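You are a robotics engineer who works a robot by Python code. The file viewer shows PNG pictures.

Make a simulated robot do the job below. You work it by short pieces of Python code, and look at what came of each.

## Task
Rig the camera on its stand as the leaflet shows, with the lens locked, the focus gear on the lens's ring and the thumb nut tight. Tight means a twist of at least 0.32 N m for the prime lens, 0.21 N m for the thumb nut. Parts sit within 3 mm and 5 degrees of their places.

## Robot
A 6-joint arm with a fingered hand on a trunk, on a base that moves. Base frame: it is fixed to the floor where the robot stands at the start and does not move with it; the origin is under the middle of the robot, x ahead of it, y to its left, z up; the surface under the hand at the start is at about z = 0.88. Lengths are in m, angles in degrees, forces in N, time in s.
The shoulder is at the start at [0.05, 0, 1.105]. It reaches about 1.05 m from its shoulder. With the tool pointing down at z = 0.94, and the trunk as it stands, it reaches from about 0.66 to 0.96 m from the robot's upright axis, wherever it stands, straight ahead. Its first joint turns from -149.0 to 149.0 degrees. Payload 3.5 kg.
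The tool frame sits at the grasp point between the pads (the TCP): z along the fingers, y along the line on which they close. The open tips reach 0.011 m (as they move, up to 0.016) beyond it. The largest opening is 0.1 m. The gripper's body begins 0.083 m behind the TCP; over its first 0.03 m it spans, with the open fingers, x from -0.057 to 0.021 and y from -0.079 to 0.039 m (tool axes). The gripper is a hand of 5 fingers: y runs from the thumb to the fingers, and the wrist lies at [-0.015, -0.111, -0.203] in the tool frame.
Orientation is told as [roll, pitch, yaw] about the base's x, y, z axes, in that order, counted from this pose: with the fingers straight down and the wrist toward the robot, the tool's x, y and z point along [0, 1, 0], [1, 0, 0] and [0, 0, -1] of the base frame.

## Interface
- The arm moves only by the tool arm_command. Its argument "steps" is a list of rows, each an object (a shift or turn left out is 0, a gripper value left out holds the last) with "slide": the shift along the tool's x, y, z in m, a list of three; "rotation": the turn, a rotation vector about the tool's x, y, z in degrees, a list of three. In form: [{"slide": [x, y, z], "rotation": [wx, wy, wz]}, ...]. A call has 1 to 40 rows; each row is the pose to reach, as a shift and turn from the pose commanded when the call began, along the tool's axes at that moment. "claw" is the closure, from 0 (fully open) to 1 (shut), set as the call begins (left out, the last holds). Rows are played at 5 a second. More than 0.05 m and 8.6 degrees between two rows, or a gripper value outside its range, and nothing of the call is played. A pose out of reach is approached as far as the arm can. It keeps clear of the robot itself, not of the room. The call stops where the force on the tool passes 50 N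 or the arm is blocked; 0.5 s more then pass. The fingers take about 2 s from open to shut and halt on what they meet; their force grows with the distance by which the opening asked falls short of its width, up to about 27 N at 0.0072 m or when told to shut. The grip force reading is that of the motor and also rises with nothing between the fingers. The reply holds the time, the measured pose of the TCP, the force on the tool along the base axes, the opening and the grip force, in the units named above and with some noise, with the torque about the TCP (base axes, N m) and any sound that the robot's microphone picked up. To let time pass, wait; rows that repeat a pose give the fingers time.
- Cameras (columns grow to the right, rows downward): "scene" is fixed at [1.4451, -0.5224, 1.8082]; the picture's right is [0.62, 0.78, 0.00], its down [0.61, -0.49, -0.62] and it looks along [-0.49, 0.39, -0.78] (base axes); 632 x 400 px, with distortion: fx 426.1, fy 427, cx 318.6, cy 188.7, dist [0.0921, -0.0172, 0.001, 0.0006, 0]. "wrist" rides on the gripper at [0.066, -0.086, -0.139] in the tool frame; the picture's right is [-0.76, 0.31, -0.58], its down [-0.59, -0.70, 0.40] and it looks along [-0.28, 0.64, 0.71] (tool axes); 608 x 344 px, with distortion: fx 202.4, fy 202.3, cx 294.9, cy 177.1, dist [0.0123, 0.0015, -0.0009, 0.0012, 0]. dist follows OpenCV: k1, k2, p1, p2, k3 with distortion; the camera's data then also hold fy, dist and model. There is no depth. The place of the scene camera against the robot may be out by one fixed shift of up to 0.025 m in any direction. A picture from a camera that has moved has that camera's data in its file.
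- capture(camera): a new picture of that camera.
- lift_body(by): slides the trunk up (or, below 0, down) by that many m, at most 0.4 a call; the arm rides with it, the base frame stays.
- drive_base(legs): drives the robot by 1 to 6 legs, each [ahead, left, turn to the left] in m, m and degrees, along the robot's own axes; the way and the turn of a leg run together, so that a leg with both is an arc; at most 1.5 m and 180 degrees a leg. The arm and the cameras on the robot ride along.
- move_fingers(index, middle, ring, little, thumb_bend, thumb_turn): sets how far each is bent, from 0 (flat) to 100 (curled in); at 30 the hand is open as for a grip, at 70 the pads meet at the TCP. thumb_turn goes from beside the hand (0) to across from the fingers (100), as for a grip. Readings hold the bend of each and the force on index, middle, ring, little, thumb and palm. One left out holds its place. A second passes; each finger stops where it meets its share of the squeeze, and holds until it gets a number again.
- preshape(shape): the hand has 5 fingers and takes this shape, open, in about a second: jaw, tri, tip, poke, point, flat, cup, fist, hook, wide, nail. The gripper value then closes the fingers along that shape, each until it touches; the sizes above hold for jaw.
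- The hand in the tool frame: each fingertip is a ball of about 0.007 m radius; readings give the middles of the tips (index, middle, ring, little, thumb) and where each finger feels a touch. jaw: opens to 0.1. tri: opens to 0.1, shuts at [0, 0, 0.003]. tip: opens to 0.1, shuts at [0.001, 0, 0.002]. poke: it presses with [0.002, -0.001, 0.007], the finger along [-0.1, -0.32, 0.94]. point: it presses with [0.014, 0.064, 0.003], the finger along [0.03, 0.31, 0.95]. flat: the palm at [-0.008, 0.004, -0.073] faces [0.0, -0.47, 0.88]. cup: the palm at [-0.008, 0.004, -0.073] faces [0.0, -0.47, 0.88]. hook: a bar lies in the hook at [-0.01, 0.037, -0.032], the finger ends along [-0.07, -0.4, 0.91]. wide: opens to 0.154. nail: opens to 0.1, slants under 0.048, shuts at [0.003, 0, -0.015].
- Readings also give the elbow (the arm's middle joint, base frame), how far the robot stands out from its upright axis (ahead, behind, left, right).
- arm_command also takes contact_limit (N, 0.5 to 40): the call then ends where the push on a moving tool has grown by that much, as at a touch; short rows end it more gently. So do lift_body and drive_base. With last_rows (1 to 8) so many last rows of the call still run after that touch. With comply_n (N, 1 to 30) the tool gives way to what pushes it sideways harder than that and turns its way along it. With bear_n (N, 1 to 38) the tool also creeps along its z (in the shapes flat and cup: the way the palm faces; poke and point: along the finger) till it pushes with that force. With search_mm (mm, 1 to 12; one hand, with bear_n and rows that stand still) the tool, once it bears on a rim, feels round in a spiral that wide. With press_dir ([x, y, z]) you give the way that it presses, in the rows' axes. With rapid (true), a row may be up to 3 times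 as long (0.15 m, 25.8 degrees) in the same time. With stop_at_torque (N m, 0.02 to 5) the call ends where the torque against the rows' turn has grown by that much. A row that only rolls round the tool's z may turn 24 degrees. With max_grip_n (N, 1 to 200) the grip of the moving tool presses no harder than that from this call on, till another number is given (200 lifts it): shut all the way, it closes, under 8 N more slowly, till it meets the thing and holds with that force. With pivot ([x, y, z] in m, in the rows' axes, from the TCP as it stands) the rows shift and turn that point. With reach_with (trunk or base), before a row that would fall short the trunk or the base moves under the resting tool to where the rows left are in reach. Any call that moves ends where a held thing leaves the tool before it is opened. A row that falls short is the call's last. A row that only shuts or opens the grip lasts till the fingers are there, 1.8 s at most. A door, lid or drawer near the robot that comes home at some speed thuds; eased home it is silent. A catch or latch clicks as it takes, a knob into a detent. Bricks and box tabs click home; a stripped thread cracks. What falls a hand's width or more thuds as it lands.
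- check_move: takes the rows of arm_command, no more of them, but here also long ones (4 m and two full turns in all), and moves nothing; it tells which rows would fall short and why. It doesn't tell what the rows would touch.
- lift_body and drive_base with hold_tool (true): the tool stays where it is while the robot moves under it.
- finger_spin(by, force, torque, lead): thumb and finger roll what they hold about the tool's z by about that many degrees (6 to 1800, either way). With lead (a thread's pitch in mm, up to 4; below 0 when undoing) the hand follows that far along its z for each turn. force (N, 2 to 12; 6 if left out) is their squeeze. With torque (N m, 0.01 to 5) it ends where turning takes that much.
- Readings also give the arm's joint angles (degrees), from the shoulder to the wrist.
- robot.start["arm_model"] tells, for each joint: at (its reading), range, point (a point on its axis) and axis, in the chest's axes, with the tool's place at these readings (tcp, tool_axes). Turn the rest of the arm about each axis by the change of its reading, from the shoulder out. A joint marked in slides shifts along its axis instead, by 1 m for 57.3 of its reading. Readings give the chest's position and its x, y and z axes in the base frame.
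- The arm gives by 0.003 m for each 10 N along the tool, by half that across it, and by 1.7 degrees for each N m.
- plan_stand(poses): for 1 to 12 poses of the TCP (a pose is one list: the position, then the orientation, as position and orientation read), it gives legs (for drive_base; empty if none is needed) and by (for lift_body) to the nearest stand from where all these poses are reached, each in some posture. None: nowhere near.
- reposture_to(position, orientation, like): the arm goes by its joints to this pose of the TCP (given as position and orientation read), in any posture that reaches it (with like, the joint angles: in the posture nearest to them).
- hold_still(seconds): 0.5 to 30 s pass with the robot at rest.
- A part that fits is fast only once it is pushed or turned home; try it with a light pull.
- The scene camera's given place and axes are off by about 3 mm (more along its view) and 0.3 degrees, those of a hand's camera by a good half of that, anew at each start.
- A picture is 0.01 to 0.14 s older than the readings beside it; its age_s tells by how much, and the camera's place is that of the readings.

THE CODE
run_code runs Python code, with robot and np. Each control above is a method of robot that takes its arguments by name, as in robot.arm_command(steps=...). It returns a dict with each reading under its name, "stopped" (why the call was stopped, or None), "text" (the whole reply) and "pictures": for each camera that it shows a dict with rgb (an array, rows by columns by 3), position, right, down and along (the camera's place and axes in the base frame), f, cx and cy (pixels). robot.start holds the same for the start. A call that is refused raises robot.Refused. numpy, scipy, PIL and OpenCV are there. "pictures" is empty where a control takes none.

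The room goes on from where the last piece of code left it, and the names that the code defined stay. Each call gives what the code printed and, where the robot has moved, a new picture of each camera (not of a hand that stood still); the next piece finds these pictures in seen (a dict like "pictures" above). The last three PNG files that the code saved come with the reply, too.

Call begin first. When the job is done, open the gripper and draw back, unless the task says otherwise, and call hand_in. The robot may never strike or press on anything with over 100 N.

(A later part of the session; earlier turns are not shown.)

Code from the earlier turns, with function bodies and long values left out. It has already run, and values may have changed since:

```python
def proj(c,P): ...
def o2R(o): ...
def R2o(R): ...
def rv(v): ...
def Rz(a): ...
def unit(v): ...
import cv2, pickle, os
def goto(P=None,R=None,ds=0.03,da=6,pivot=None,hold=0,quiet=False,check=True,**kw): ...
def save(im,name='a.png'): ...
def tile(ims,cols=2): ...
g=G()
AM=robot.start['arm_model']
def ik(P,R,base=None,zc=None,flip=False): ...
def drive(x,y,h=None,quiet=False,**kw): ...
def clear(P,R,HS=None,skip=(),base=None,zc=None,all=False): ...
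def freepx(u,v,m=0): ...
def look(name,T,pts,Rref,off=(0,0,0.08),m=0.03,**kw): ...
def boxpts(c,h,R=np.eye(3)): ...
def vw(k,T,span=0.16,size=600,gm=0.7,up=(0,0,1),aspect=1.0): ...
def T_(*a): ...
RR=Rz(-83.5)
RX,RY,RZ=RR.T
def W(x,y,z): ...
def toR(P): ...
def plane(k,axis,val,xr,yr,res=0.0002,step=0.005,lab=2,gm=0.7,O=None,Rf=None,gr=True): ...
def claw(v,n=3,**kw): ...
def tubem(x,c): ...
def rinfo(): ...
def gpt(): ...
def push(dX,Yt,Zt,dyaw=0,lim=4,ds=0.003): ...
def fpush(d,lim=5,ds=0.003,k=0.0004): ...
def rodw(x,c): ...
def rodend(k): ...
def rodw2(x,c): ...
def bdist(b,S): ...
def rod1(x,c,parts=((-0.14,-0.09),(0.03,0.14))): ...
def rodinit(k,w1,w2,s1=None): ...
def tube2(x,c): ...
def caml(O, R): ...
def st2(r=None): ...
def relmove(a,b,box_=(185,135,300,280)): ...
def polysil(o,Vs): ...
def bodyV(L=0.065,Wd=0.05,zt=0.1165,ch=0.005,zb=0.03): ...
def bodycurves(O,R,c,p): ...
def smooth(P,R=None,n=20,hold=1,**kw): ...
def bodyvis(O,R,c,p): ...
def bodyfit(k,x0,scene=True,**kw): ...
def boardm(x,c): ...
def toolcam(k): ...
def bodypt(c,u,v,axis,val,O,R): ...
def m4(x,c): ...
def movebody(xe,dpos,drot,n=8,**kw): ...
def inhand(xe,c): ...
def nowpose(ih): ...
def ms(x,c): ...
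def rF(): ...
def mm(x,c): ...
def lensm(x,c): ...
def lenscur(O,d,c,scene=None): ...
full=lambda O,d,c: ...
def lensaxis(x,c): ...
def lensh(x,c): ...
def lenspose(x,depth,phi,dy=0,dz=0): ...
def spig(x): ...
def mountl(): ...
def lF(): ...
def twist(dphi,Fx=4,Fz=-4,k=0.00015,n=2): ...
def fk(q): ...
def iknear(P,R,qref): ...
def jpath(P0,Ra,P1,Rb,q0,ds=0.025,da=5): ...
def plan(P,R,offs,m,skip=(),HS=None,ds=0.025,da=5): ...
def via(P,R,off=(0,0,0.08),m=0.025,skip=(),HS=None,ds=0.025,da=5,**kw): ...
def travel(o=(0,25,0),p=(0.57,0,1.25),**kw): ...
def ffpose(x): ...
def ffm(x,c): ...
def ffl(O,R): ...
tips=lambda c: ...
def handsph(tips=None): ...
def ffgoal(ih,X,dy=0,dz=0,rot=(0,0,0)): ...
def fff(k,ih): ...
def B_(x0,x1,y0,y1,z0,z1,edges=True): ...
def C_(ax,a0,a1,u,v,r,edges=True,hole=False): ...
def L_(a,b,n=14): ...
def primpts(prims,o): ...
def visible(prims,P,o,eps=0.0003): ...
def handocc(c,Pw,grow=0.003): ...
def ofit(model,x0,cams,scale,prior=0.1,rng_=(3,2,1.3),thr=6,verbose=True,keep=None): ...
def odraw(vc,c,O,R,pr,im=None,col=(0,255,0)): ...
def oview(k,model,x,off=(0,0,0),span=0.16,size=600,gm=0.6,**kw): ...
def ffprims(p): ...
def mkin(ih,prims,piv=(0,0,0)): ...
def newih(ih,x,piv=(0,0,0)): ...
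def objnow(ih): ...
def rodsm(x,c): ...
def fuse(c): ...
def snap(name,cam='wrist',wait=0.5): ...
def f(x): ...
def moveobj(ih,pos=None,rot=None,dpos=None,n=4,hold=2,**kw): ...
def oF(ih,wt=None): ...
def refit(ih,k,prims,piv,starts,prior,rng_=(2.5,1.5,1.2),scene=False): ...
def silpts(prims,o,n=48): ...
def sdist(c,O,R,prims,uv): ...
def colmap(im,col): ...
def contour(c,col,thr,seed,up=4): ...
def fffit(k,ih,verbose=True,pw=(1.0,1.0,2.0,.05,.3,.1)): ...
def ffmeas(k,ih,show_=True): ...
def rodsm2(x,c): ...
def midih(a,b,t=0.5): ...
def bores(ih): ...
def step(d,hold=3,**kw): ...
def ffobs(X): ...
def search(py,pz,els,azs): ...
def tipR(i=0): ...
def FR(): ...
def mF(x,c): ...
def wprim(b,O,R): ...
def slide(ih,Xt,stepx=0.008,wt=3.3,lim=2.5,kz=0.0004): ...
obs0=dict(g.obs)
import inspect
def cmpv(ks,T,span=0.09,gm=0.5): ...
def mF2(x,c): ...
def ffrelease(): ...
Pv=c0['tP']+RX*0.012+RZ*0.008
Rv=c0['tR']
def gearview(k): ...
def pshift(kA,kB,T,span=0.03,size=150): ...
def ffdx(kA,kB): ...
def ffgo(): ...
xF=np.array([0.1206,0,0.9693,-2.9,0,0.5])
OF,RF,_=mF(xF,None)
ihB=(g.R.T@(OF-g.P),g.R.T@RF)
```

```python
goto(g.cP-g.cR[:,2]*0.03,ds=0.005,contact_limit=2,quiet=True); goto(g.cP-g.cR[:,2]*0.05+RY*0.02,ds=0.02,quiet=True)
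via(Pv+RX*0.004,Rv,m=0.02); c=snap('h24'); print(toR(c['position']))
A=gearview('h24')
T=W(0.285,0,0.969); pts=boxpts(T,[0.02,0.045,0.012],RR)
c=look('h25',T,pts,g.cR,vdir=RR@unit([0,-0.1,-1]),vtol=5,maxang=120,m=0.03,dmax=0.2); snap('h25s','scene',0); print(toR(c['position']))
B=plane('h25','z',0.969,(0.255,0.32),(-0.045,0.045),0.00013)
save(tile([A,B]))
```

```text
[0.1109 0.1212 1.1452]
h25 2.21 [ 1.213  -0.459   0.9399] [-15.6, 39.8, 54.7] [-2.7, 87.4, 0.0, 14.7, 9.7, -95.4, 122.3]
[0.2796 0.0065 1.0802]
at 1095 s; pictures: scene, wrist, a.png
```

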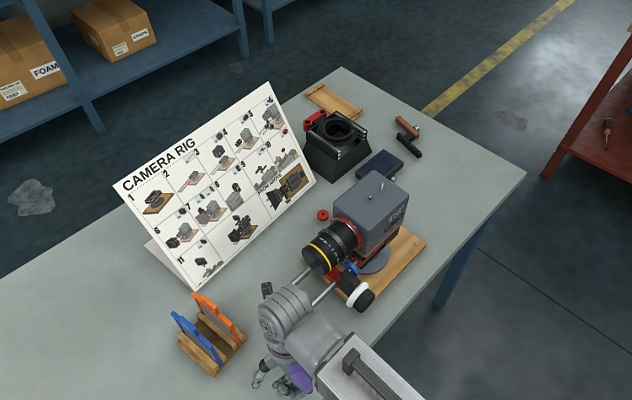

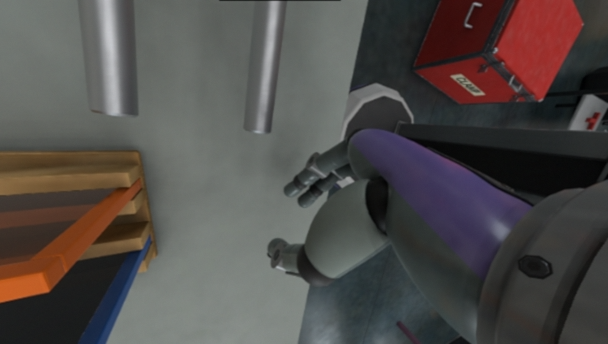

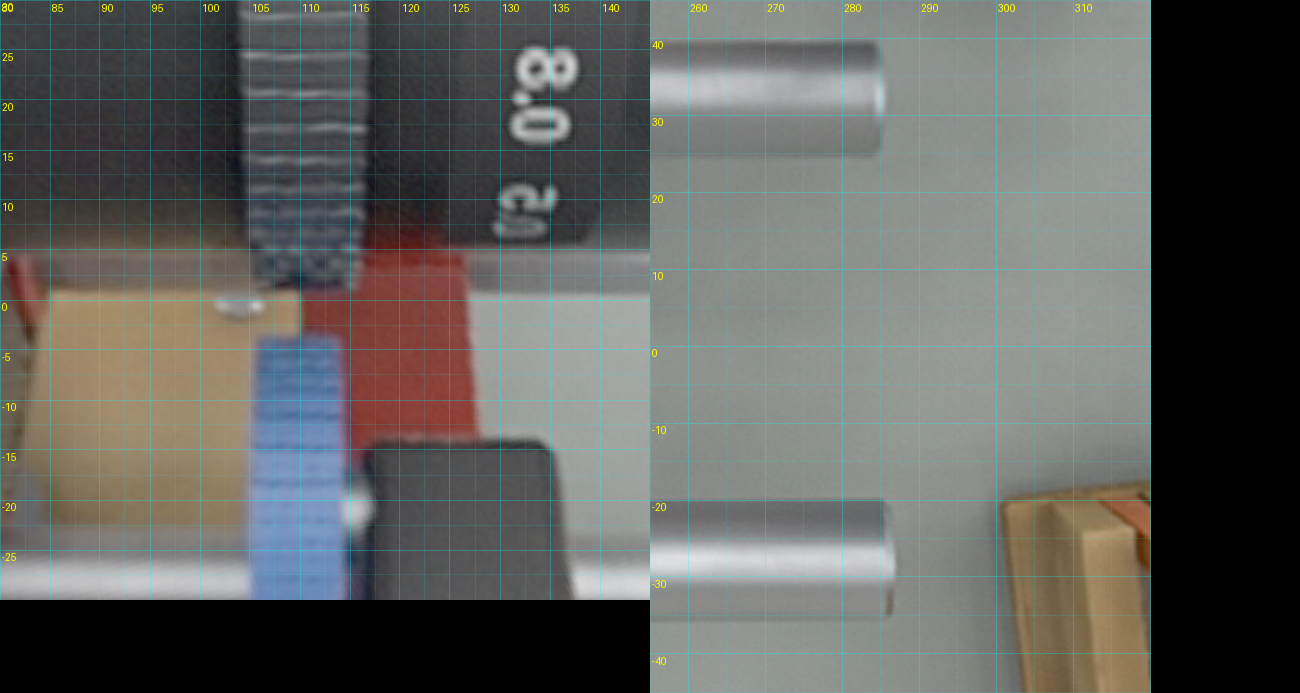

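```python
T=W(0.37,-0.085,0.96); pts=boxpts(T,[0.04,0.06,0.07],RR)
c=look('r1',T,pts,g.cR,vdir=RR@unit([0.0,-0.75,-0.65]),vtol=10,maxang=120,m=0.03,dmax=0.3); print(toR(c['position']))
c=look('r2',T,pts,g.cR,vdir=RR@unit([0.65,-0.3,-0.7]),vtol=15,maxang=140,m=0.03,dmax=0.3); 
if c: print(toR(c['position']))
save(tile([vw(k,T,0.22,700,0.7)['rgb'] for k in ('r1','r2','h2','g3')]))
```

```text
r1 1.28 [ 1.1088 -0.5862  0.9743] [32.3, 78.4, 57.9] [-14.6, 83.2, 0.0, 12.0, 1.1, -39.7, 169.4]
[0.3755 0.0518 1.087 ]
r2 1.32 [ 1.1034 -0.5355  1.0592] [-63.2, 35.4, -19.5] [0.7, 90.8, 0.0, 18.4, 50.0, -89.5, 162.9]
[ 0.2505 -0.0361  1.1097]
at 1109 s; pictures: scene, wrist, a.png
```

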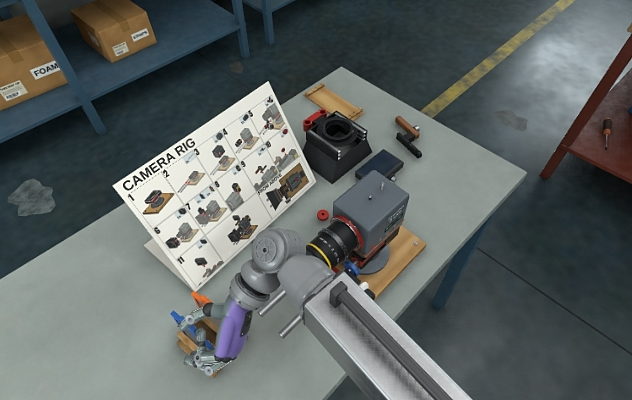

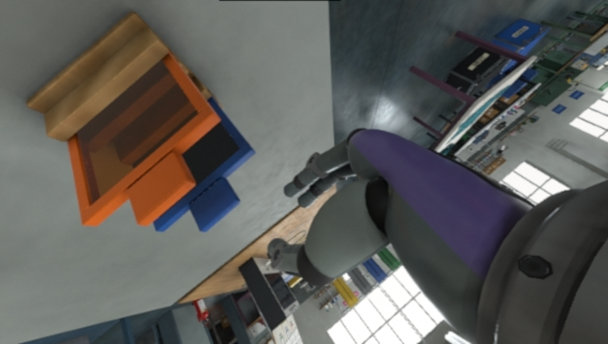

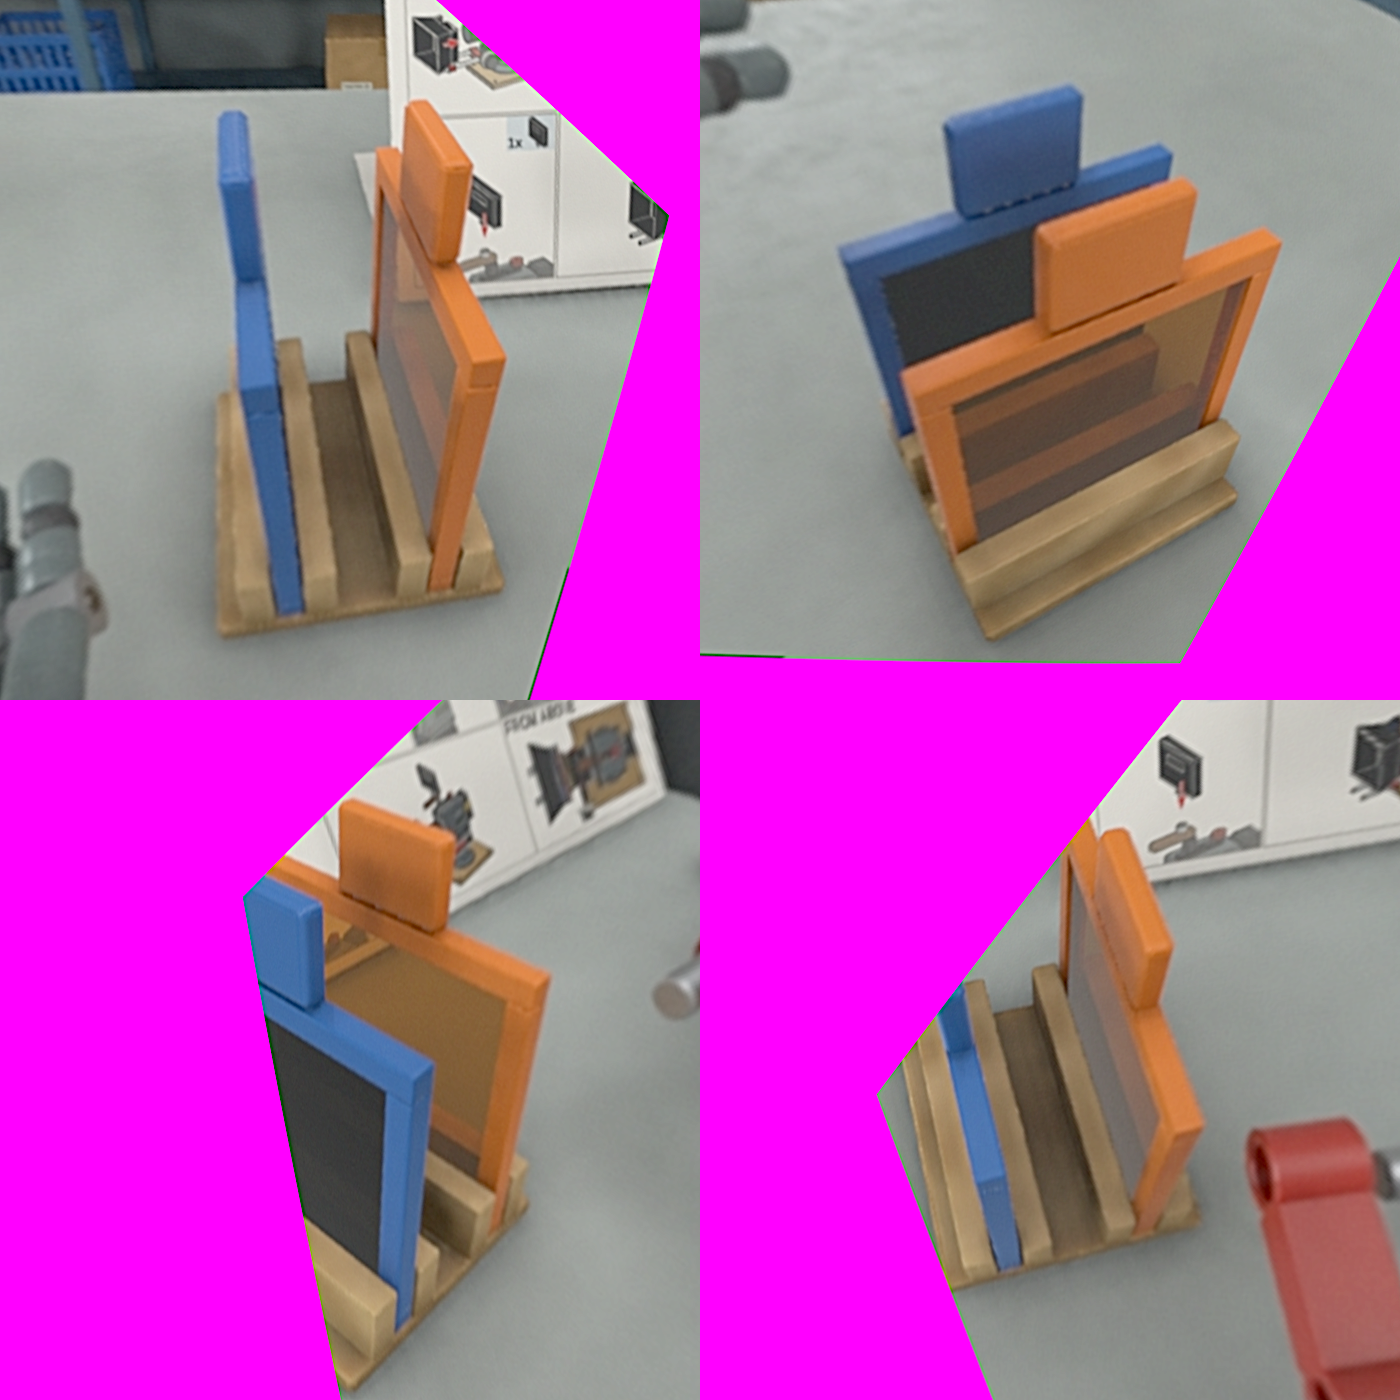

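```python
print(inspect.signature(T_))
pts_={'or+Y rear':(('r1',505,356),('r2',214,392),('h2',551,277)),'or-Y rear':(('r1',398,148),('r2',581,245)),'ortab+Y rear':(('r1',473,168),('r2',349,250)),'ortab-Y':(('r1',426,100),('r2',497,193)),
'bl+Y rear':(('r1',279,386),('r2',147,265),('h2',432,368)),'bltab+Y':(('r1',251,178),('r2',252,132)),'bltab-Y':(('r1',246,112),('r2',382,97)),'orbot':(('r1',452,588),('h2',503,527)),'rackcorner':(('r1',503,586),('r2',289,632))}
for k_,v_ in pts_.items():
    q=T_(*v_); print(k_, toR(q if not isinstance(q,tuple) else q[0]).round(4))
```

```text
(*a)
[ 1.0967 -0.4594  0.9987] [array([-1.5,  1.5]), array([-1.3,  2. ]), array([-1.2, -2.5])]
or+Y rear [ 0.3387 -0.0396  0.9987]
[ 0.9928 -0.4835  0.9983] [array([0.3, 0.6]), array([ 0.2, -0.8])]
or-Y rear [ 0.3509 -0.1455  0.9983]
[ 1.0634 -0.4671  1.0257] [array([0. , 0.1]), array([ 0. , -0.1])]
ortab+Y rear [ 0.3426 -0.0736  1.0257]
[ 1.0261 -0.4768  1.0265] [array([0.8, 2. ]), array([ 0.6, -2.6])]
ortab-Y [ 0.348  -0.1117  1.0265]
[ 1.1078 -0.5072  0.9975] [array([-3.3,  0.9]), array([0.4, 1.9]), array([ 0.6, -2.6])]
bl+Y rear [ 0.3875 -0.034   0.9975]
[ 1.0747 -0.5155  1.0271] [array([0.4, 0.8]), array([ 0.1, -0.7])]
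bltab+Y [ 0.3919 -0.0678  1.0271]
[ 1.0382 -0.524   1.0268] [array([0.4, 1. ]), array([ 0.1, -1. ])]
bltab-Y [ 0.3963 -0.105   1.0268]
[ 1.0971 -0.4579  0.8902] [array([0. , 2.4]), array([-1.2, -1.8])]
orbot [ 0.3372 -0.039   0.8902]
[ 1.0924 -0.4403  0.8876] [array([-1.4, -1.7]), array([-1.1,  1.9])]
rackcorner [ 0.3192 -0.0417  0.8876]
at 1109 s; pictures: none, as the robot has not moved
```

```python
via(W(0.3,0.1,1.2),o2R([0,20,180]),m=0.04)
MBc=np.array([0.80,0.04,0.94]); L=[]
for k,c in g.snaps.items():
    if c['rgb'].shape[1]!=608: continue
    d=MBc-c['position']; D=np.linalg.norm(d)
    if d@c['along']<0.05: continue
    uv=proj(c,MBc[None])[0]
    if D<0.42 and freepx(uv[0],uv[1],15): L.append((k,round(D,2),c['position'].round(2).tolist()))
print(L)
ims=[]
for k,_,_ in sorted(L,key=lambda a:a[1])[:9]:
    im=vw(k,MBc,0.26,460,0.5)['rgb'].copy(); cv2.putText(im,k,(5,20),0,0.7,(255,255,0),2); ims.append(im)
save(tile(ims,3))
```

```text
[('L10', np.float64(0.31), [0.88, -0.21, 1.1]), ('a4', np.float64(0.35), [0.69, 0.25, 1.2]), ('a5', np.float64(0.27), [0.69, 0.25, 1.07]), ('a9', np.float64(0.28), [0.68, 0.25, 1.07]), ('a10', np.float64(0.28), [0.68, 0.25, 1.07]), ('b1', np.float64(0.39), [0.67, 0.3, 1.2]), ('p1', np.float64(0.33), [0.48, 0.02, 0.98])]
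at 1116 s; pictures: scene, wrist, a.png
```

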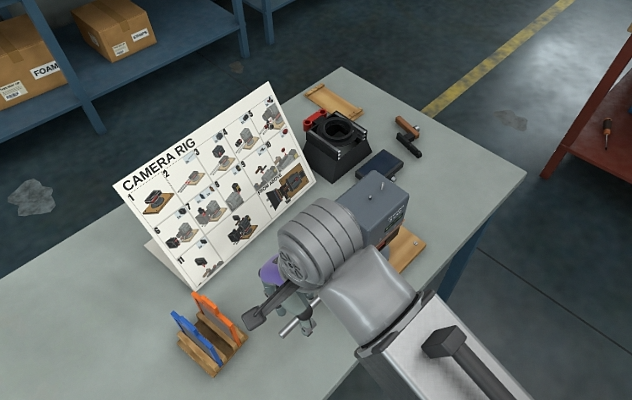

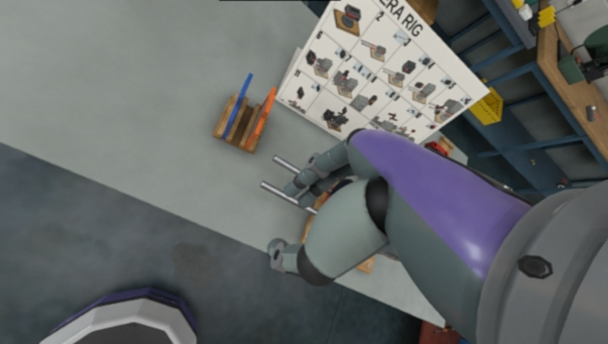

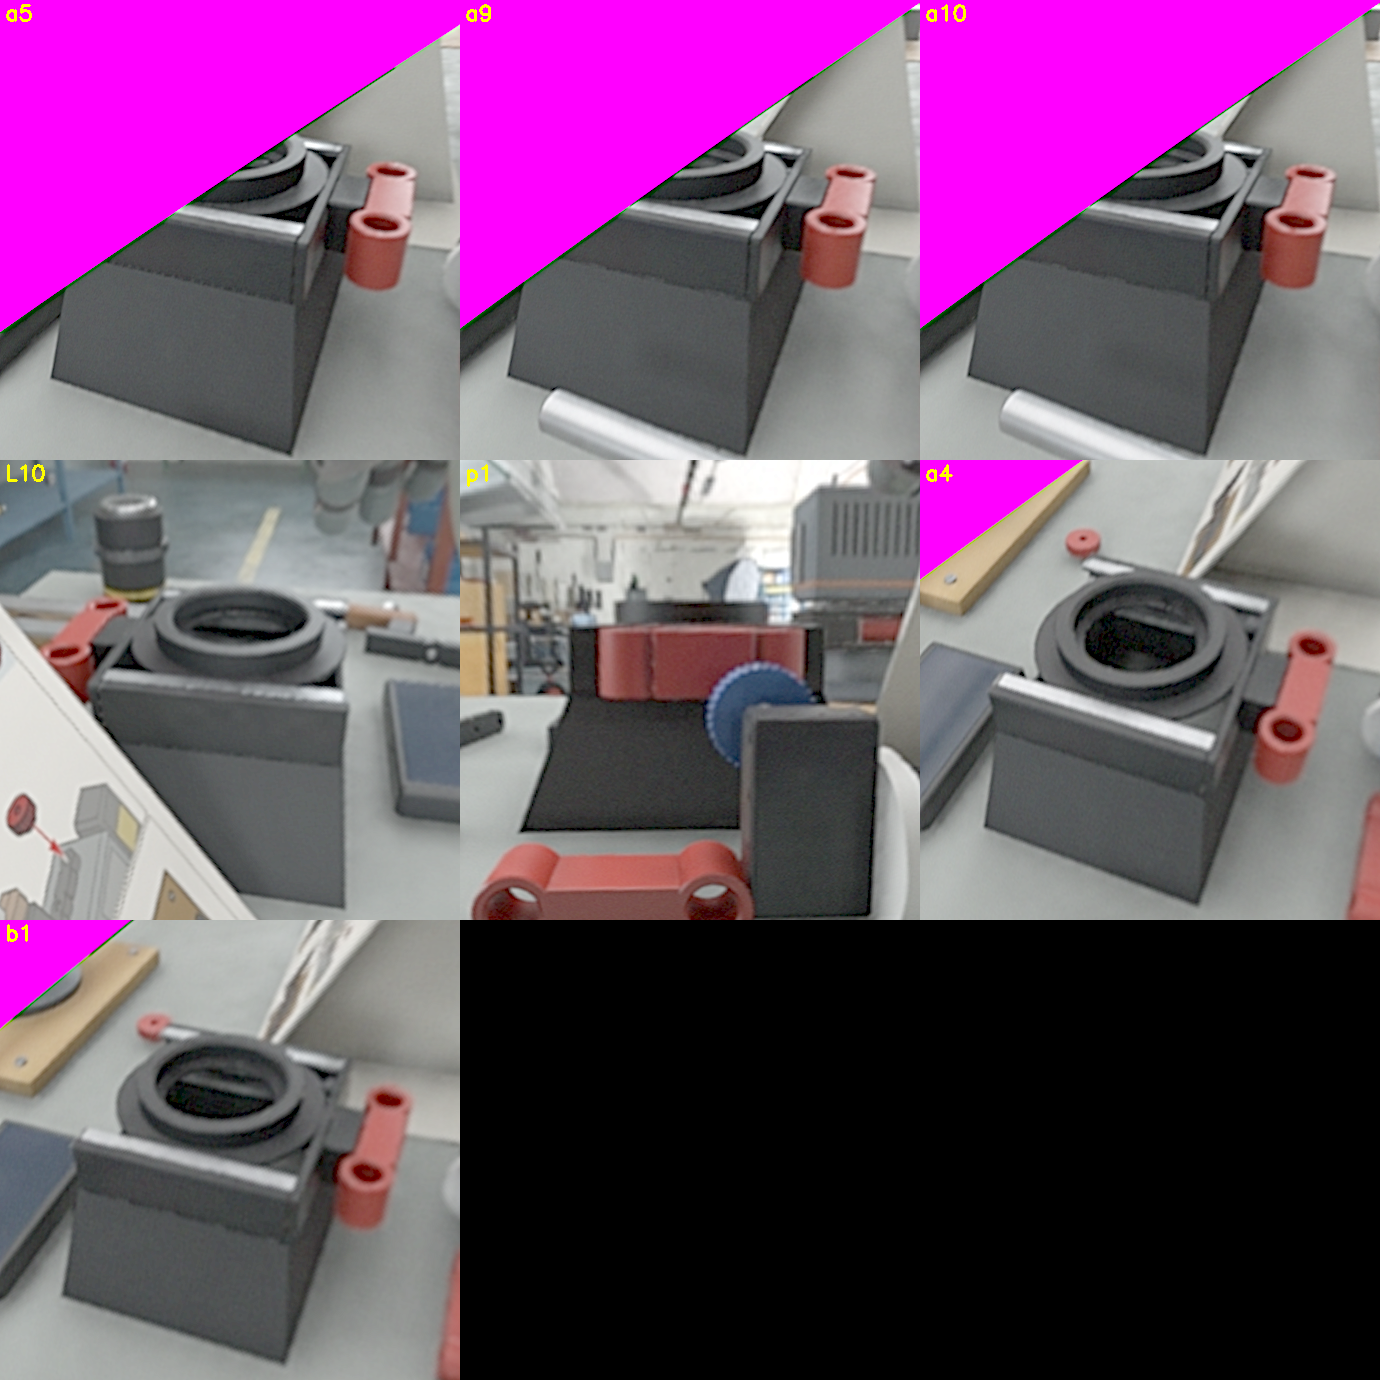

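```python
print(g.r['stands out'],g.r['trunk travel left (down, up)'],AM['range'])
travel(); drive(1.80,0.22,-173.5)
T=np.array([0.80,0.04,0.95]); pts=boxpts(T,[0.085,0.085,0.045])
for nm,vd in (('m1',[-0.8,-0.1,-0.6]),('m2',[-0.25,-0.7,-0.65]),('m3',[0.1,-0.05,-1])):
    c=look(nm,T,pts,o2R([0,20,186]),vdir=unit(vd),vtol=12,maxang=130,m=0.035,dmax=0.3)
    if c: print(c['position'])
save(tile([vw(k,T,0.24,700,0.5,up=(0,0,1) if k!='m3' else (1,0,0))['rgb'] for k in ('m1','m2','m3') if k in g.snaps]))
```

```text
[0.827, 0.347, 0.314, 0.319] [-0.694, 0.016] [[-147.0, 147.0], [38.0, 138.0], [0.0, 0.0], [0.0, 19.0], [-164.0, 164.0], [-115.0, 115.0], [-172.0, 172.0]]
t 1122.3 P [1.2335, 0.1559, 1.2486] o [0.5, 25.4, -174.2] F [-0.3, 0.0, 0.5] T [0.01, -0.02, 0.0] w 0.0379 gf 0.0 stop: None
   base [1.7996, 0.2147, -174.3] [0.643, 0.331, 0.31, 0.316]
m1 1.06 [0.8001 0.0875 1.0488] [-35.8, -15.0, -130.7] [0.1, 89.3, 0.0, 16.8, 21.2, -29.3, -63.9]
[0.9656 0.0767 1.0956]
m2 0.96 [0.9161 0.1469 0.9961] [4.8, 59.1, 82.6] [9.2, 89.8, 0.0, 17.6, 21.7, -84.5, 96.5]
[0.8722 0.2303 1.1403]
m3 no view
at 1138 s; pictures: scene, wrist, a.png
```

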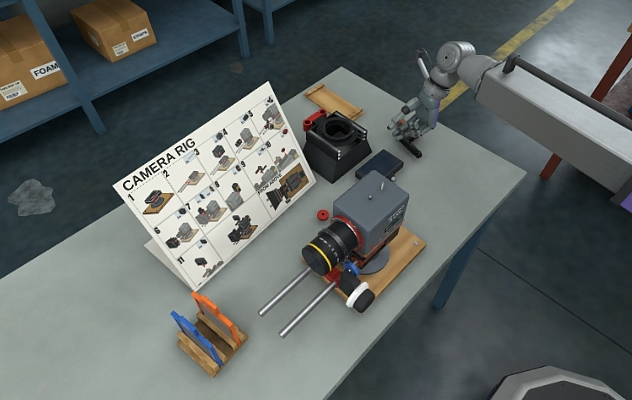

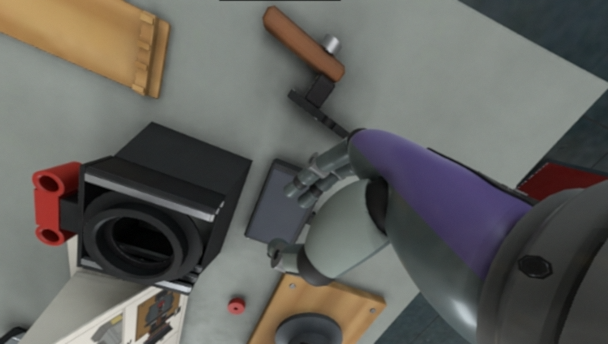

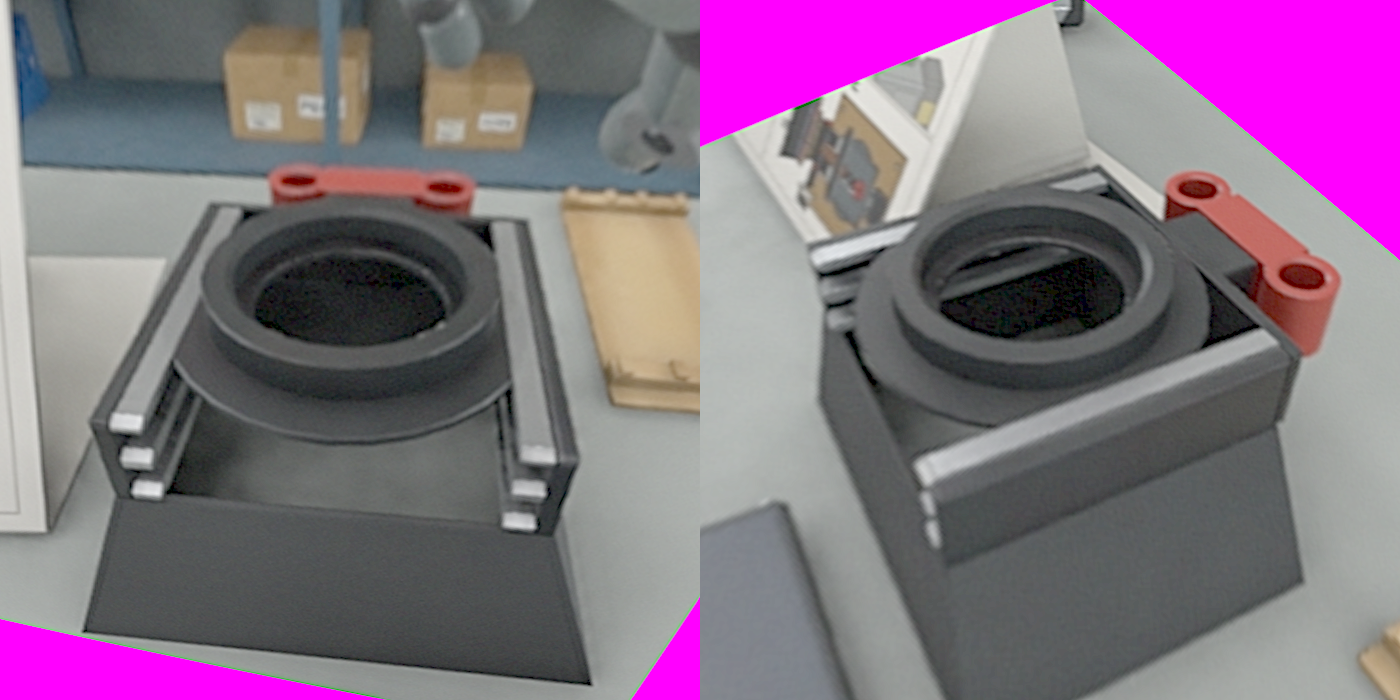

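```python
import io,contextlib
def TT(*a):
    with contextlib.redirect_stdout(io.StringIO()): q=T_(*a)
    return q if not isinstance(q,tuple) else q[0]
pp={'tr-':(('m1',92,422),('m2',108,245)),'tr+':(('m1',578,457),('m2',237,490)),'tf+':(('m1',553,533),('m2',247,566)),'ht-':(('m1',83,630),('m2',119,402)),'br-':(('m1',209,204),('m2',399,166)),'br+':(('m1',529,220),('m2',598,353)),'b-':(('m1',295,181),('m2',497,189)),'b+':(('m1',449,188),('m2',602,276))}
Q={k:TT(*v) for k,v in pp.items()}
O=(Q['b-']+Q['b+'])/2; ez=unit(((Q['tr-']+Q['tr+'])/2-(Q['br-']+Q['br+'])/2)*[1,1,0]); ex=np.array([0,0,-1.]); Rm=np.c_[ex,np.cross(ez,ex),ez]
print(O,np.degrees(np.arctan2(ez[1],ez[0])))
for k,q in Q.items(): print(k,(Rm.T@(q-O)).round(4))
def onplane(k,u,v,z):
    c=g.V[k]; d=c['right']*(u-c['cx'])/c['f']+c['down']*(v-c['cy'])/c['f']+c['along']; return c['position']+d*(z-c['position'][2])/d[2]
for k,u,v in (('m1',83,630),('m1',591,684),('m2',604,582),('m2',119,402)): print((Rm.T@(onplane(k,u,v,0.88)-O)).round(4))
```

```text
[0.7227 0.0312 0.974 ] 6.742306529008626
tr- [-0.0019 -0.0596  0.1406]
tr+ [-0.0036  0.0591  0.1409]
tf+ [0.0279 0.0599 0.1412]
ht- [ 0.096  -0.0853  0.1489]
br- [-0.0008 -0.0608  0.0247]
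br+ [-0.0024  0.0604  0.0277]
b- [ 0.0011 -0.0316 -0.0016]
b+ [-0.0011  0.0316  0.0016]
[ 0.094  -0.0839  0.1504]
[0.094  0.084  0.1512]
[0.094  0.0836 0.0186]
[ 0.094  -0.084   0.1485]
at 1138 s; pictures: none, as the robot has not moved
```

```python
travel(); drive(1.67,0.24,-173.5)
for nm,vd in (('m3',[0.05,-0.05,-1]),('m4',[0.55,-0.55,-0.6])):
    c=look(nm,T,pts,o2R([0,20,186]),vdir=unit(vd),vtol=14,maxang=150,m=0.035,dmax=0.3)
    if c: print(c['position'])
snap('m4s','scene',0)
def mbprims(p):
    cl,sx0,sx1,sw,sz0,sz1,hx,hw,hz0,hz1,rr,ri,rx,fr,zc,cr,hw0,hz00,hz10=p
    P=[C_('x',0,cl,0.03,0,cr),C_('x',0,cl,-0.03,0,cr),C_('x',0,cl,0.03,0,0.0083,hole=True),C_('x',0,cl,-0.03,0,0.0083,hole=True),B_(0,cl,-0.021,0.021,-0.0115,0.0075,edges=False),B_(0.002,cl-0.002,-0.015,0.015,0.005,sz0,edges=False)]
    P+=[B_(sx0,sx1,s*sw,s*(sw-0.003),sz0,sz1,edges=False) for s in(1,-1)]+[B_(sx0,sx1,-sw,sw,sz0,sz0+0.003,edges=False)]
    for s in(1,-1):
        P+=[L_([sx0,s*sw,sz0],[sx0,s*sw,sz1]),L_([sx1,s*sw,sz0],[sx1,s*sw,sz1]),L_([sx0,s*sw,sz1],[sx1,s*sw,sz1],6),L_([sx0,s*sw,sz0],[sx1,s*sw,sz0],6)]
        P+=[L_([hx,s*hw,hz0],[hx,s*hw,hz1]),L_([sx1,s*hw0,hz00],[hx,s*hw,hz0]),L_([sx1,s*hw0,hz10],[hx,s*hw,hz1])]
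    P+=[L_([hx,-hw,hz0],[hx,hw,hz0]),L_([hx,-hw,hz1],[hx,hw,hz1]),L_([sx0,-sw,sz0],[sx0,sw,sz0]),L_([sx1,-hw0,hz10],[sx1,hw0,hz10])]
    P+=[C_('x',rx,sx0,0,zc,rr),C_('x',rx,sx0+0.002,0,zc,ri,hole=True),C_('x',sx0+0.0002,sx0+0.002,0,zc,fr,edges=False)]
    for t in np.linspace(0,1,9)[:-1]:
        x0_=sx1+(hx-sx1)*t; w=hw0+(hw-hw0)*t; P.append(B_(x0_,x0_+(hx-sx1)/8,-w,w,hz00+(hz0-hz00)*t,hz10+(hz1-hz10)*t,edges=False))
    return P
p0=np.array([0.027,-0.002,0.029,0.0597,0.026,0.141,0.094,0.084,0.0186,0.150,0.043,0.034,-0.013,0.056,0.0853,0.0118,0.058,0.028,0.140])
def mM(x,c):
    R=Rz(x[2])@np.array([[0,0,1],[0,1,0],[-1,0,0.]]); O=np.array([x[0],x[1],x[3]]); j=x[23:].reshape(-1,3)
    if len(j) and c.get('idx') is not None: O=O+j[c['idx']]
    return O,R,mbprims(x[4:23])
ks=[k for k in('m1','m2','m3','m4') if k in g.snaps]; cams=[dict(g.snaps[k],idx=i) for i,k in enumerate(ks)]
x0=np.r_[O[0],O[1],6.7,0.974,p0,np.zeros(3*len(ks))]
xM=ofit(mM,x0,cams,np.r_[.001,.001,.5,.001,[.001]*19,[.0007]*3*len(ks)],prior=np.r_[[.1]*4,[.3]*19,[1]*3*len(ks)],rng_=(2.5,1.8,1.3),thr=4)
ims=[]
for c,k in zip(cams,ks):
    v=vw(k,T,0.23,700,0.5,up=(0,0,1) if k!='m3' else (1,0,0)); ims.append(odraw(v,c,*mM(xM,c)))
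save(tile(ims))
```

```text
t 1145.9 P [1.0971, 0.1755, 1.2507] o [-0.1, 25.0, -173.5] F [-0.3, 0.4, -0.4] T [0.02, 0.0, 0.01] w 0.0379 gf 0.0 stop: None
   base [1.6657, 0.2369, -173.2] [0.646, 0.347, 0.31, 0.31]
m3 0.99 [0.8439 0.1257 1.0544] [-8.3, 22.8, 139.7] [-3.4, 96.5, 0.0, 17.1, -15.4, -92.0, 44.9]
[0.812  0.042  1.2015]
m4 no view
fit [ 0.7201  0.0304  6.5401  0.9716  0.0257 -0.0025  0.0292  0.061   0.0258  0.1433  0.0953  0.0858  0.0196  0.1526  0.0439  0.0348 -0.0138  0.056   0.0859
  0.0125  0.0619  0.0287  0.1406 -0.0003  0.0008 -0.     -0.0001 -0.0024  0.0004  0.0015  0.     -0.0005] n [302, 326, 318] med 0.21
at 1150 s; pictures: scene, wrist, a.png
```

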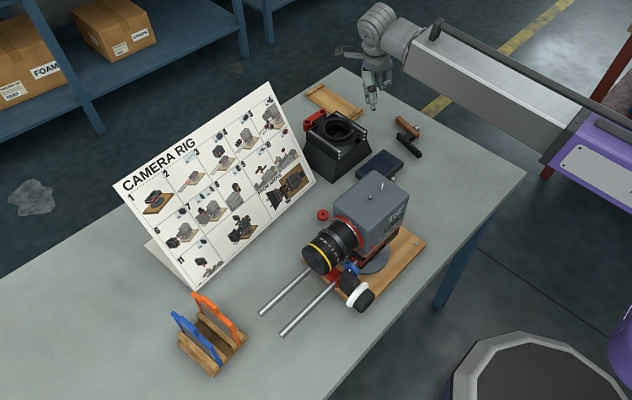

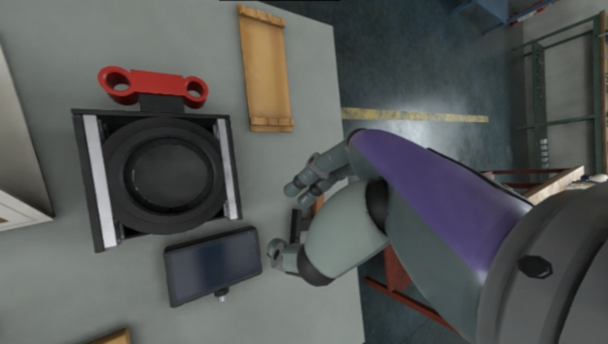

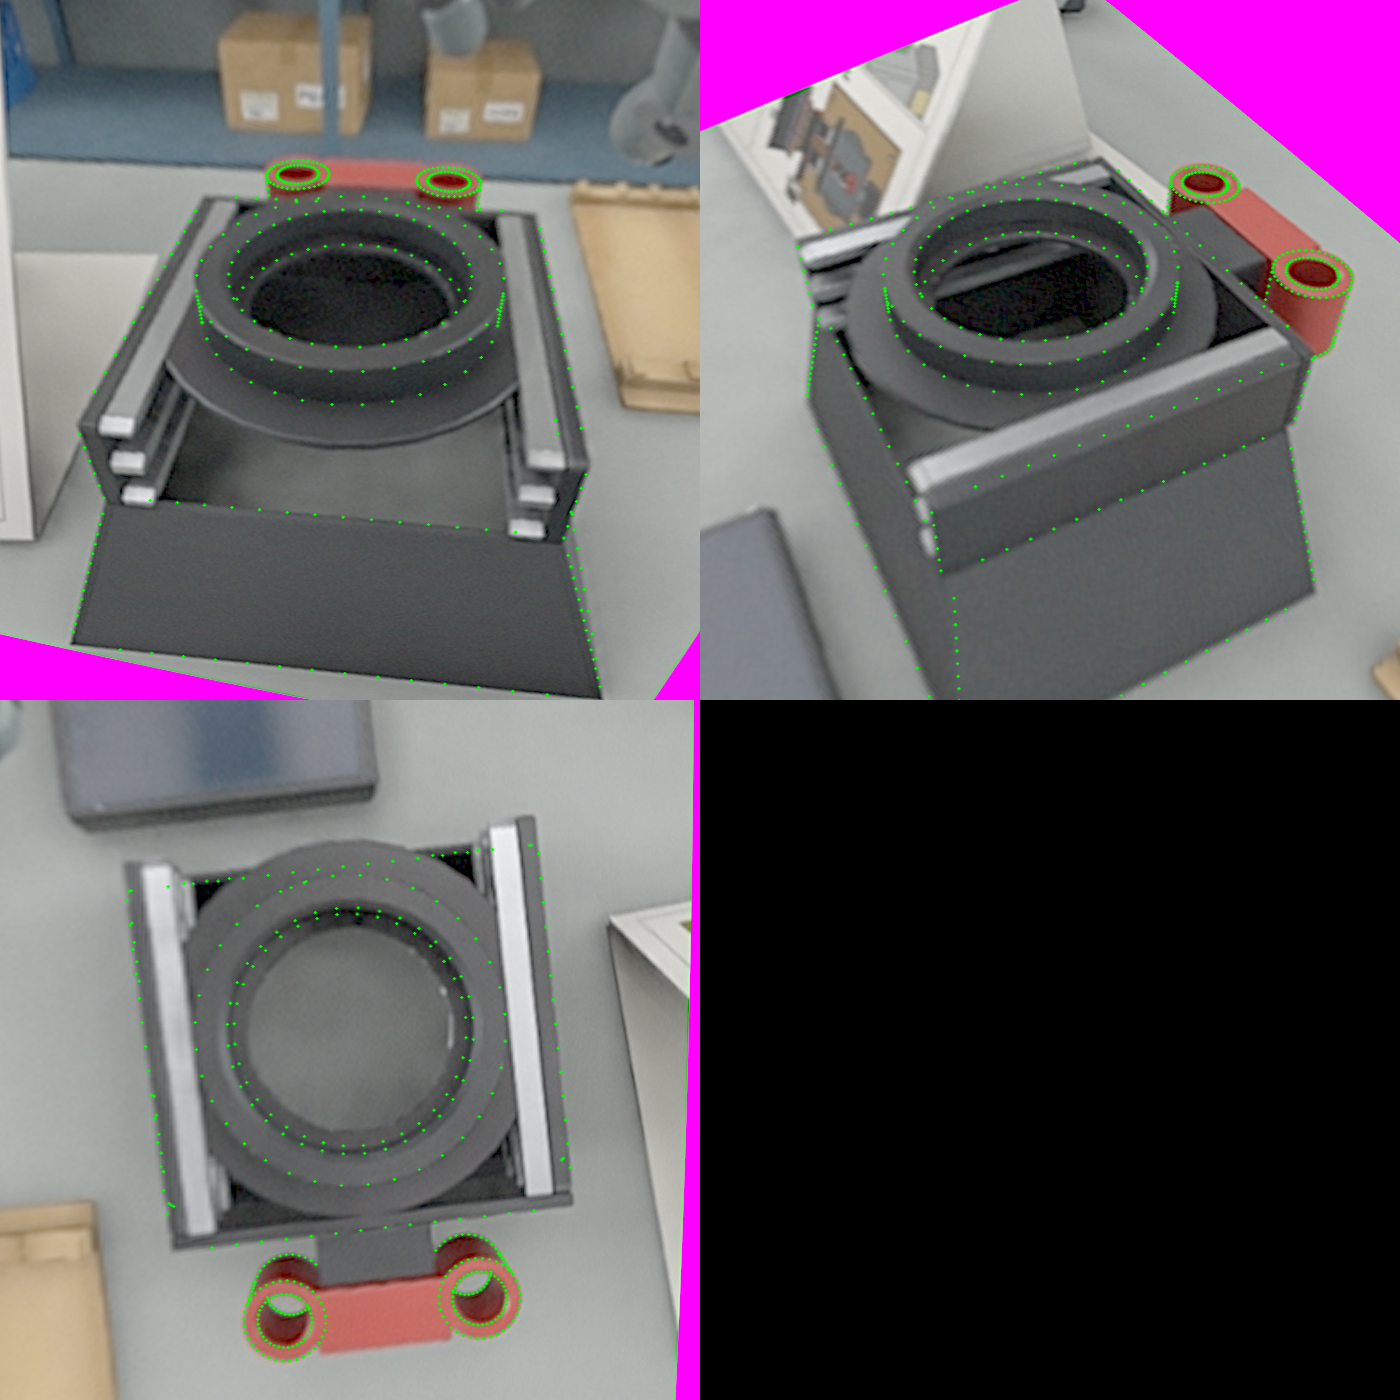

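```python
def mbprims2(p):
    P=mbprims(p[:19]); r0,r1,rxx,fi=p[19:23]; sz0,sz1=p[4],p[5]
    for s in(1,-1): P+=[L_([rxx,s*r0,sz0+0.003],[rxx,s*r0,sz1]),L_([rxx,s*r1,sz0+0.003],[rxx,s*r1,sz1]),L_([rxx,s*r0,sz1],[rxx,s*r1,sz1],4)]
    return P
def mM(x,c):
    R=Rz(x[2])@np.array([[0,0,1],[0,1,0],[-1,0,0.]]); O=np.array([x[0],x[1],0.88+x[10]+x[3]]); j=x[27:].reshape(-1,3)
    if len(j) and c is not None and c.get('idx') is not None: O=O+j[c['idx']]
    return O,R,mbprims2(x[4:27])
x0=np.r_[O[0],O[1],6.6,0,p0,0.0495,0.056,-0.0025,0.031,np.zeros(9)]; x0[4+14]=0.0853
xM=ofit(mM,x0,cams,np.r_[.001,.001,.5,.0003,[.001]*23,[.0007]*9],prior=np.r_[[.1]*3,2,[.3]*14,3,[.3]*8,[1]*9],rng_=(2.5,1.8,1.3,1.2),thr=4)
print(dict(zip('cl,sx0,sx1,sw,sz0,sz1,hx,hw,hz0,hz1,rr,ri,rx,fr,zc,cr,hw0,hz00,hz10,r0,r1,rxx,fi'.split(','),xM[4:27].round(4))))
ims=[]
for c,k in zip(cams,ks):
    v=vw(k,T,0.23,700,0.5,up=(0,0,1) if k!='m3' else (1,0,0)); ims.append(odraw(v,c,*mM(xM,c)))
c=g.snaps['m4s']; ims.append(odraw(vw('m4s',T,0.23,700,0.5),c,*mM(xM,c)))
save(tile(ims))
```

```text
fit [ 0.7214  0.0305  6.5411 -0.      0.0256 -0.0028  0.0289  0.0607  0.0258  0.1425  0.0932  0.0853  0.02    0.151   0.0435  0.0346 -0.014   0.056   0.0854
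  0.0123  0.0614  0.0284  0.1396  0.0471  0.055  -0.003   0.031  -0.0003  0.0009 -0.0012 -0.     -0.0007  0.0001  0.0007 -0.     -0.0011] n [322, 370, 389] med 0.19
{'cl': np.float64(0.0256), 'sx0': np.float64(-0.0028), 'sx1': np.float64(0.0289), 'sw': np.float64(0.0607), 'sz0': np.float64(0.0258), 'sz1': np.float64(0.1425), 'hx': np.float64(0.0932), 'hw': np.float64(0.0853), 'hz0': np.float64(0.02), 'hz1': np.float64(0.151), 'rr': np.float64(0.0435), 'ri': np.float64(0.0346), 'rx': np.float64(-0.014), 'fr': np.float64(0.056), 'zc': np.float64(0.0854), 'cr': np.float64(0.0123), 'hw0': np.float64(0.0614), 'hz00': np.float64(0.0284), 'hz10': np.float64(0.1396), 'r0': np.float64(0.0471), 'r1': np.float64(0.055), 'rxx': np.float64(-0.003), 'fi': np.float64(0.031)}
at 1150 s; pictures: a.png
```

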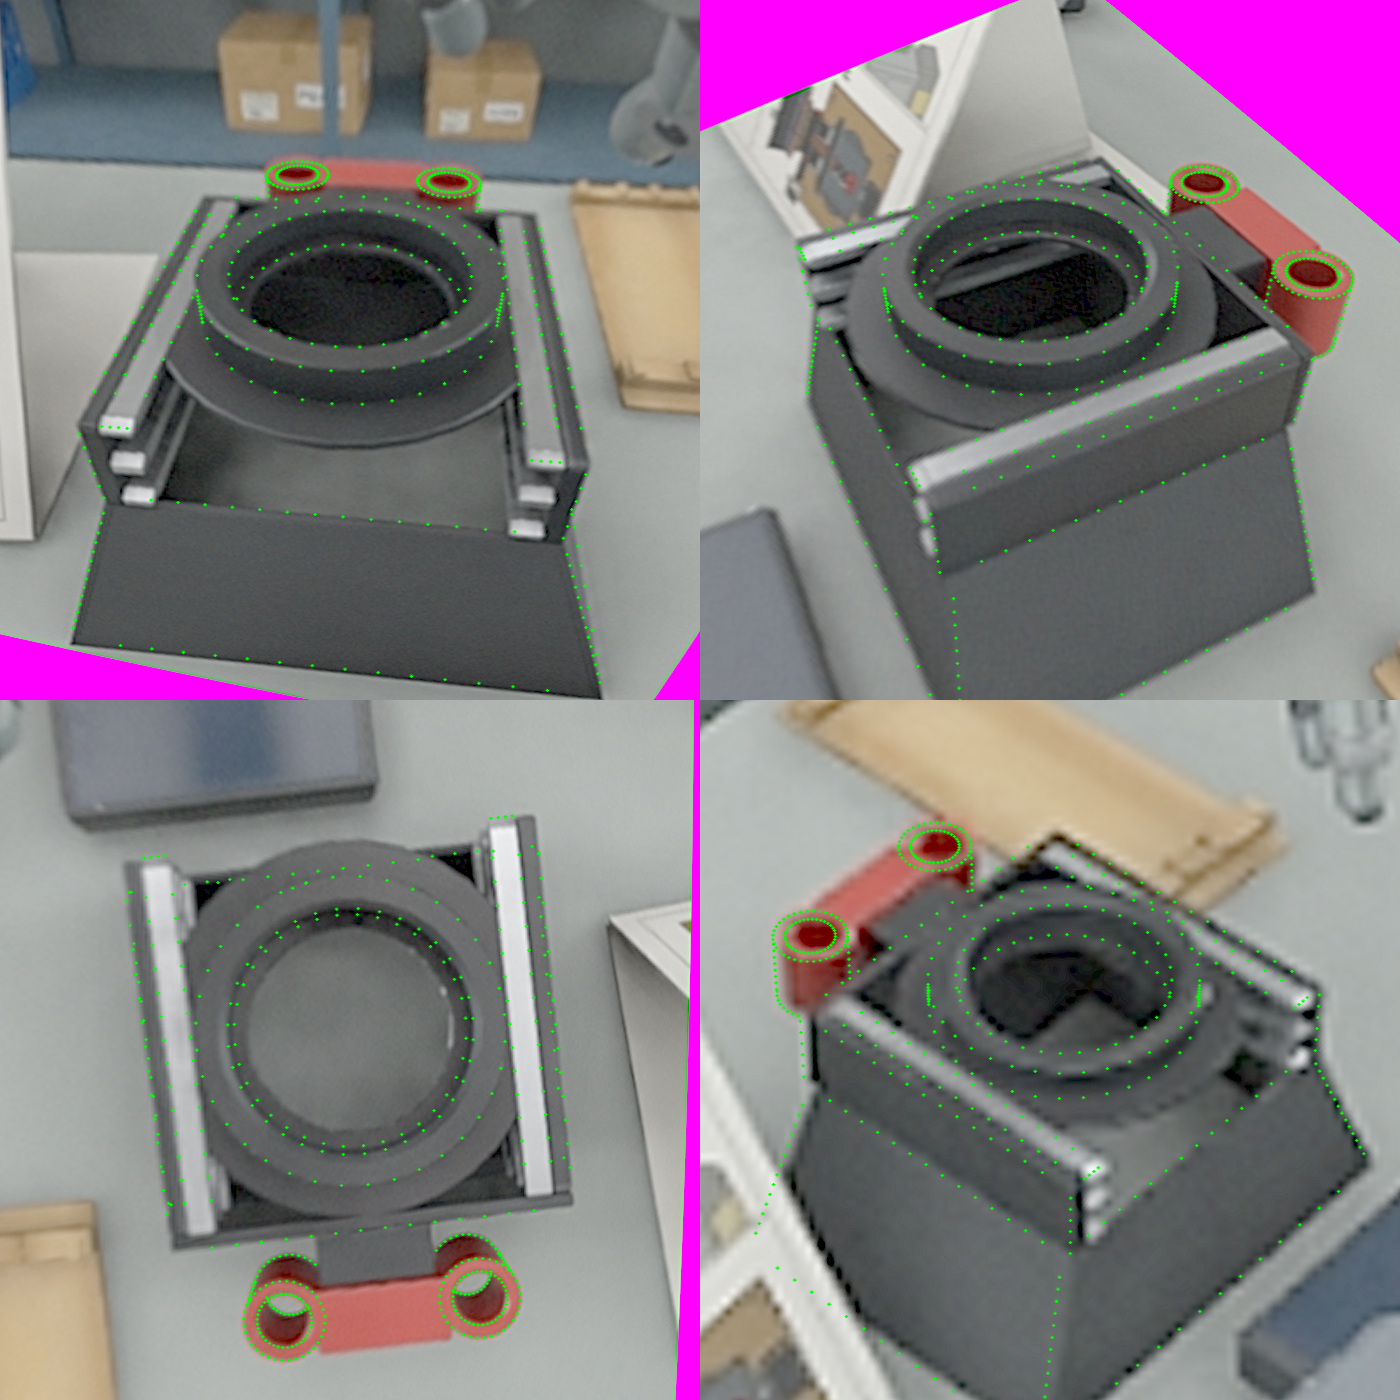

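```python
MBP=mbprims2(xM[4:27]); OM,RM,_=mM(xM,None); pickle.dump((xM,MBP),open('mb.pkl','wb'))
via(np.array([0.95,0.15,1.2]),o2R([0,10,186]),m=0.04)
claw(0.13,8); print(g.r['fingertips'],g.r['gripper_width']); claw(0.0,5); print(g.r['fingertips'],g.r['gripper_width'])
Rt1=np.c_[np.cross([0,0,-1.],[1.,0,0]),[0,0,-1.],[1.,0,0]]   # tool axes in MB frame
Rg=RM@Rt1; print(R2o(Rg))
pt1=np.array([-0.003-0.0085,0,0.0854])
Pg=OM+RM@pt1
ih1=(Rg.T@(OM-Pg),Rg.T@RM)
def mbpose(O,R,ih): Rt_=R@ih[1].T; return O-Rt_@ih[0],Rt_
tilt=np.degrees(np.arctan2(0.02+0.0123,0.0932-0.0256)); print(tilt)
Rd=RR@rv([0,tilt,0]); Od=np.array([1.075,0.235,0.88]); Od=Od-Rd@np.array([0.0256,0,-0.0123])
Pd,Rdt=mbpose(Od,Rd,ih1)
g.obs=dict(obs0); g.obs.pop('matte'); g.obs.pop('matte2')
print(ik(Pg,Rg),ik(Pd,Rdt),ik(Pd,Rdt,flip=True),clear(Pg,Rg,all=True),clear(Pd,Rdt,all=True),Pd,R2o(Rdt))
cor=np.array([[0.0932,s*0.0853,z] for s in(1,-1) for z in(0.02,0.151)]+[[0,s*0.042,-0.012] for s in(1,-1)])
print(np.array([toR(Od+Rd@q) for q in cor]).round(3))
```

```text
[[0.0092, 0.0504, 0.0019], [-0.0084, 0.0514, 0.0044], [-0.0241, -0.0167, -0.0409], [-0.0332, -0.0158, -0.0489], [0.0002, -0.0518, 0.0032]] 0.0886
[[0.0092, 0.0568, 0.0001], [-0.0091, 0.0561, 0.0043], [-0.0241, -0.0167, -0.0409], [-0.0332, -0.0158, -0.0489], [0.0001, -0.0575, 0.0032]] 0.1002
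[   0.        0.     -173.4589]
25.53896781887702
(array([ -6.3,  89.1,   0. ,  13.8,  -5. , -52.3,   8.2]), True) (array([ 20.4,  87.2,   0. ,   4.5,  25.8, -96.6,  70.7]), True) (array([  20.4,   87.2,    0. ,    4.5, -154.2,   96.6, -109.2]), True) {'mon': 0.078, 'leaf': 0.081, 'table': 0.092, 'cam': 0.114} {'table': 0.044, 'handle': 0.098, 'mon': 0.139, 'board': 0.226} [1.076  0.2264 0.9841] [ 0.    64.461 96.5  ]
[[-0.279  0.103  0.88 ]
 [-0.222  0.103  0.998]
 [-0.279 -0.068  0.88 ]
 [-0.222 -0.068  0.998]
 [-0.377  0.059  0.891]
 [-0.377 -0.025  0.891]]
at 1157 s; pictures: scene, wrist
```

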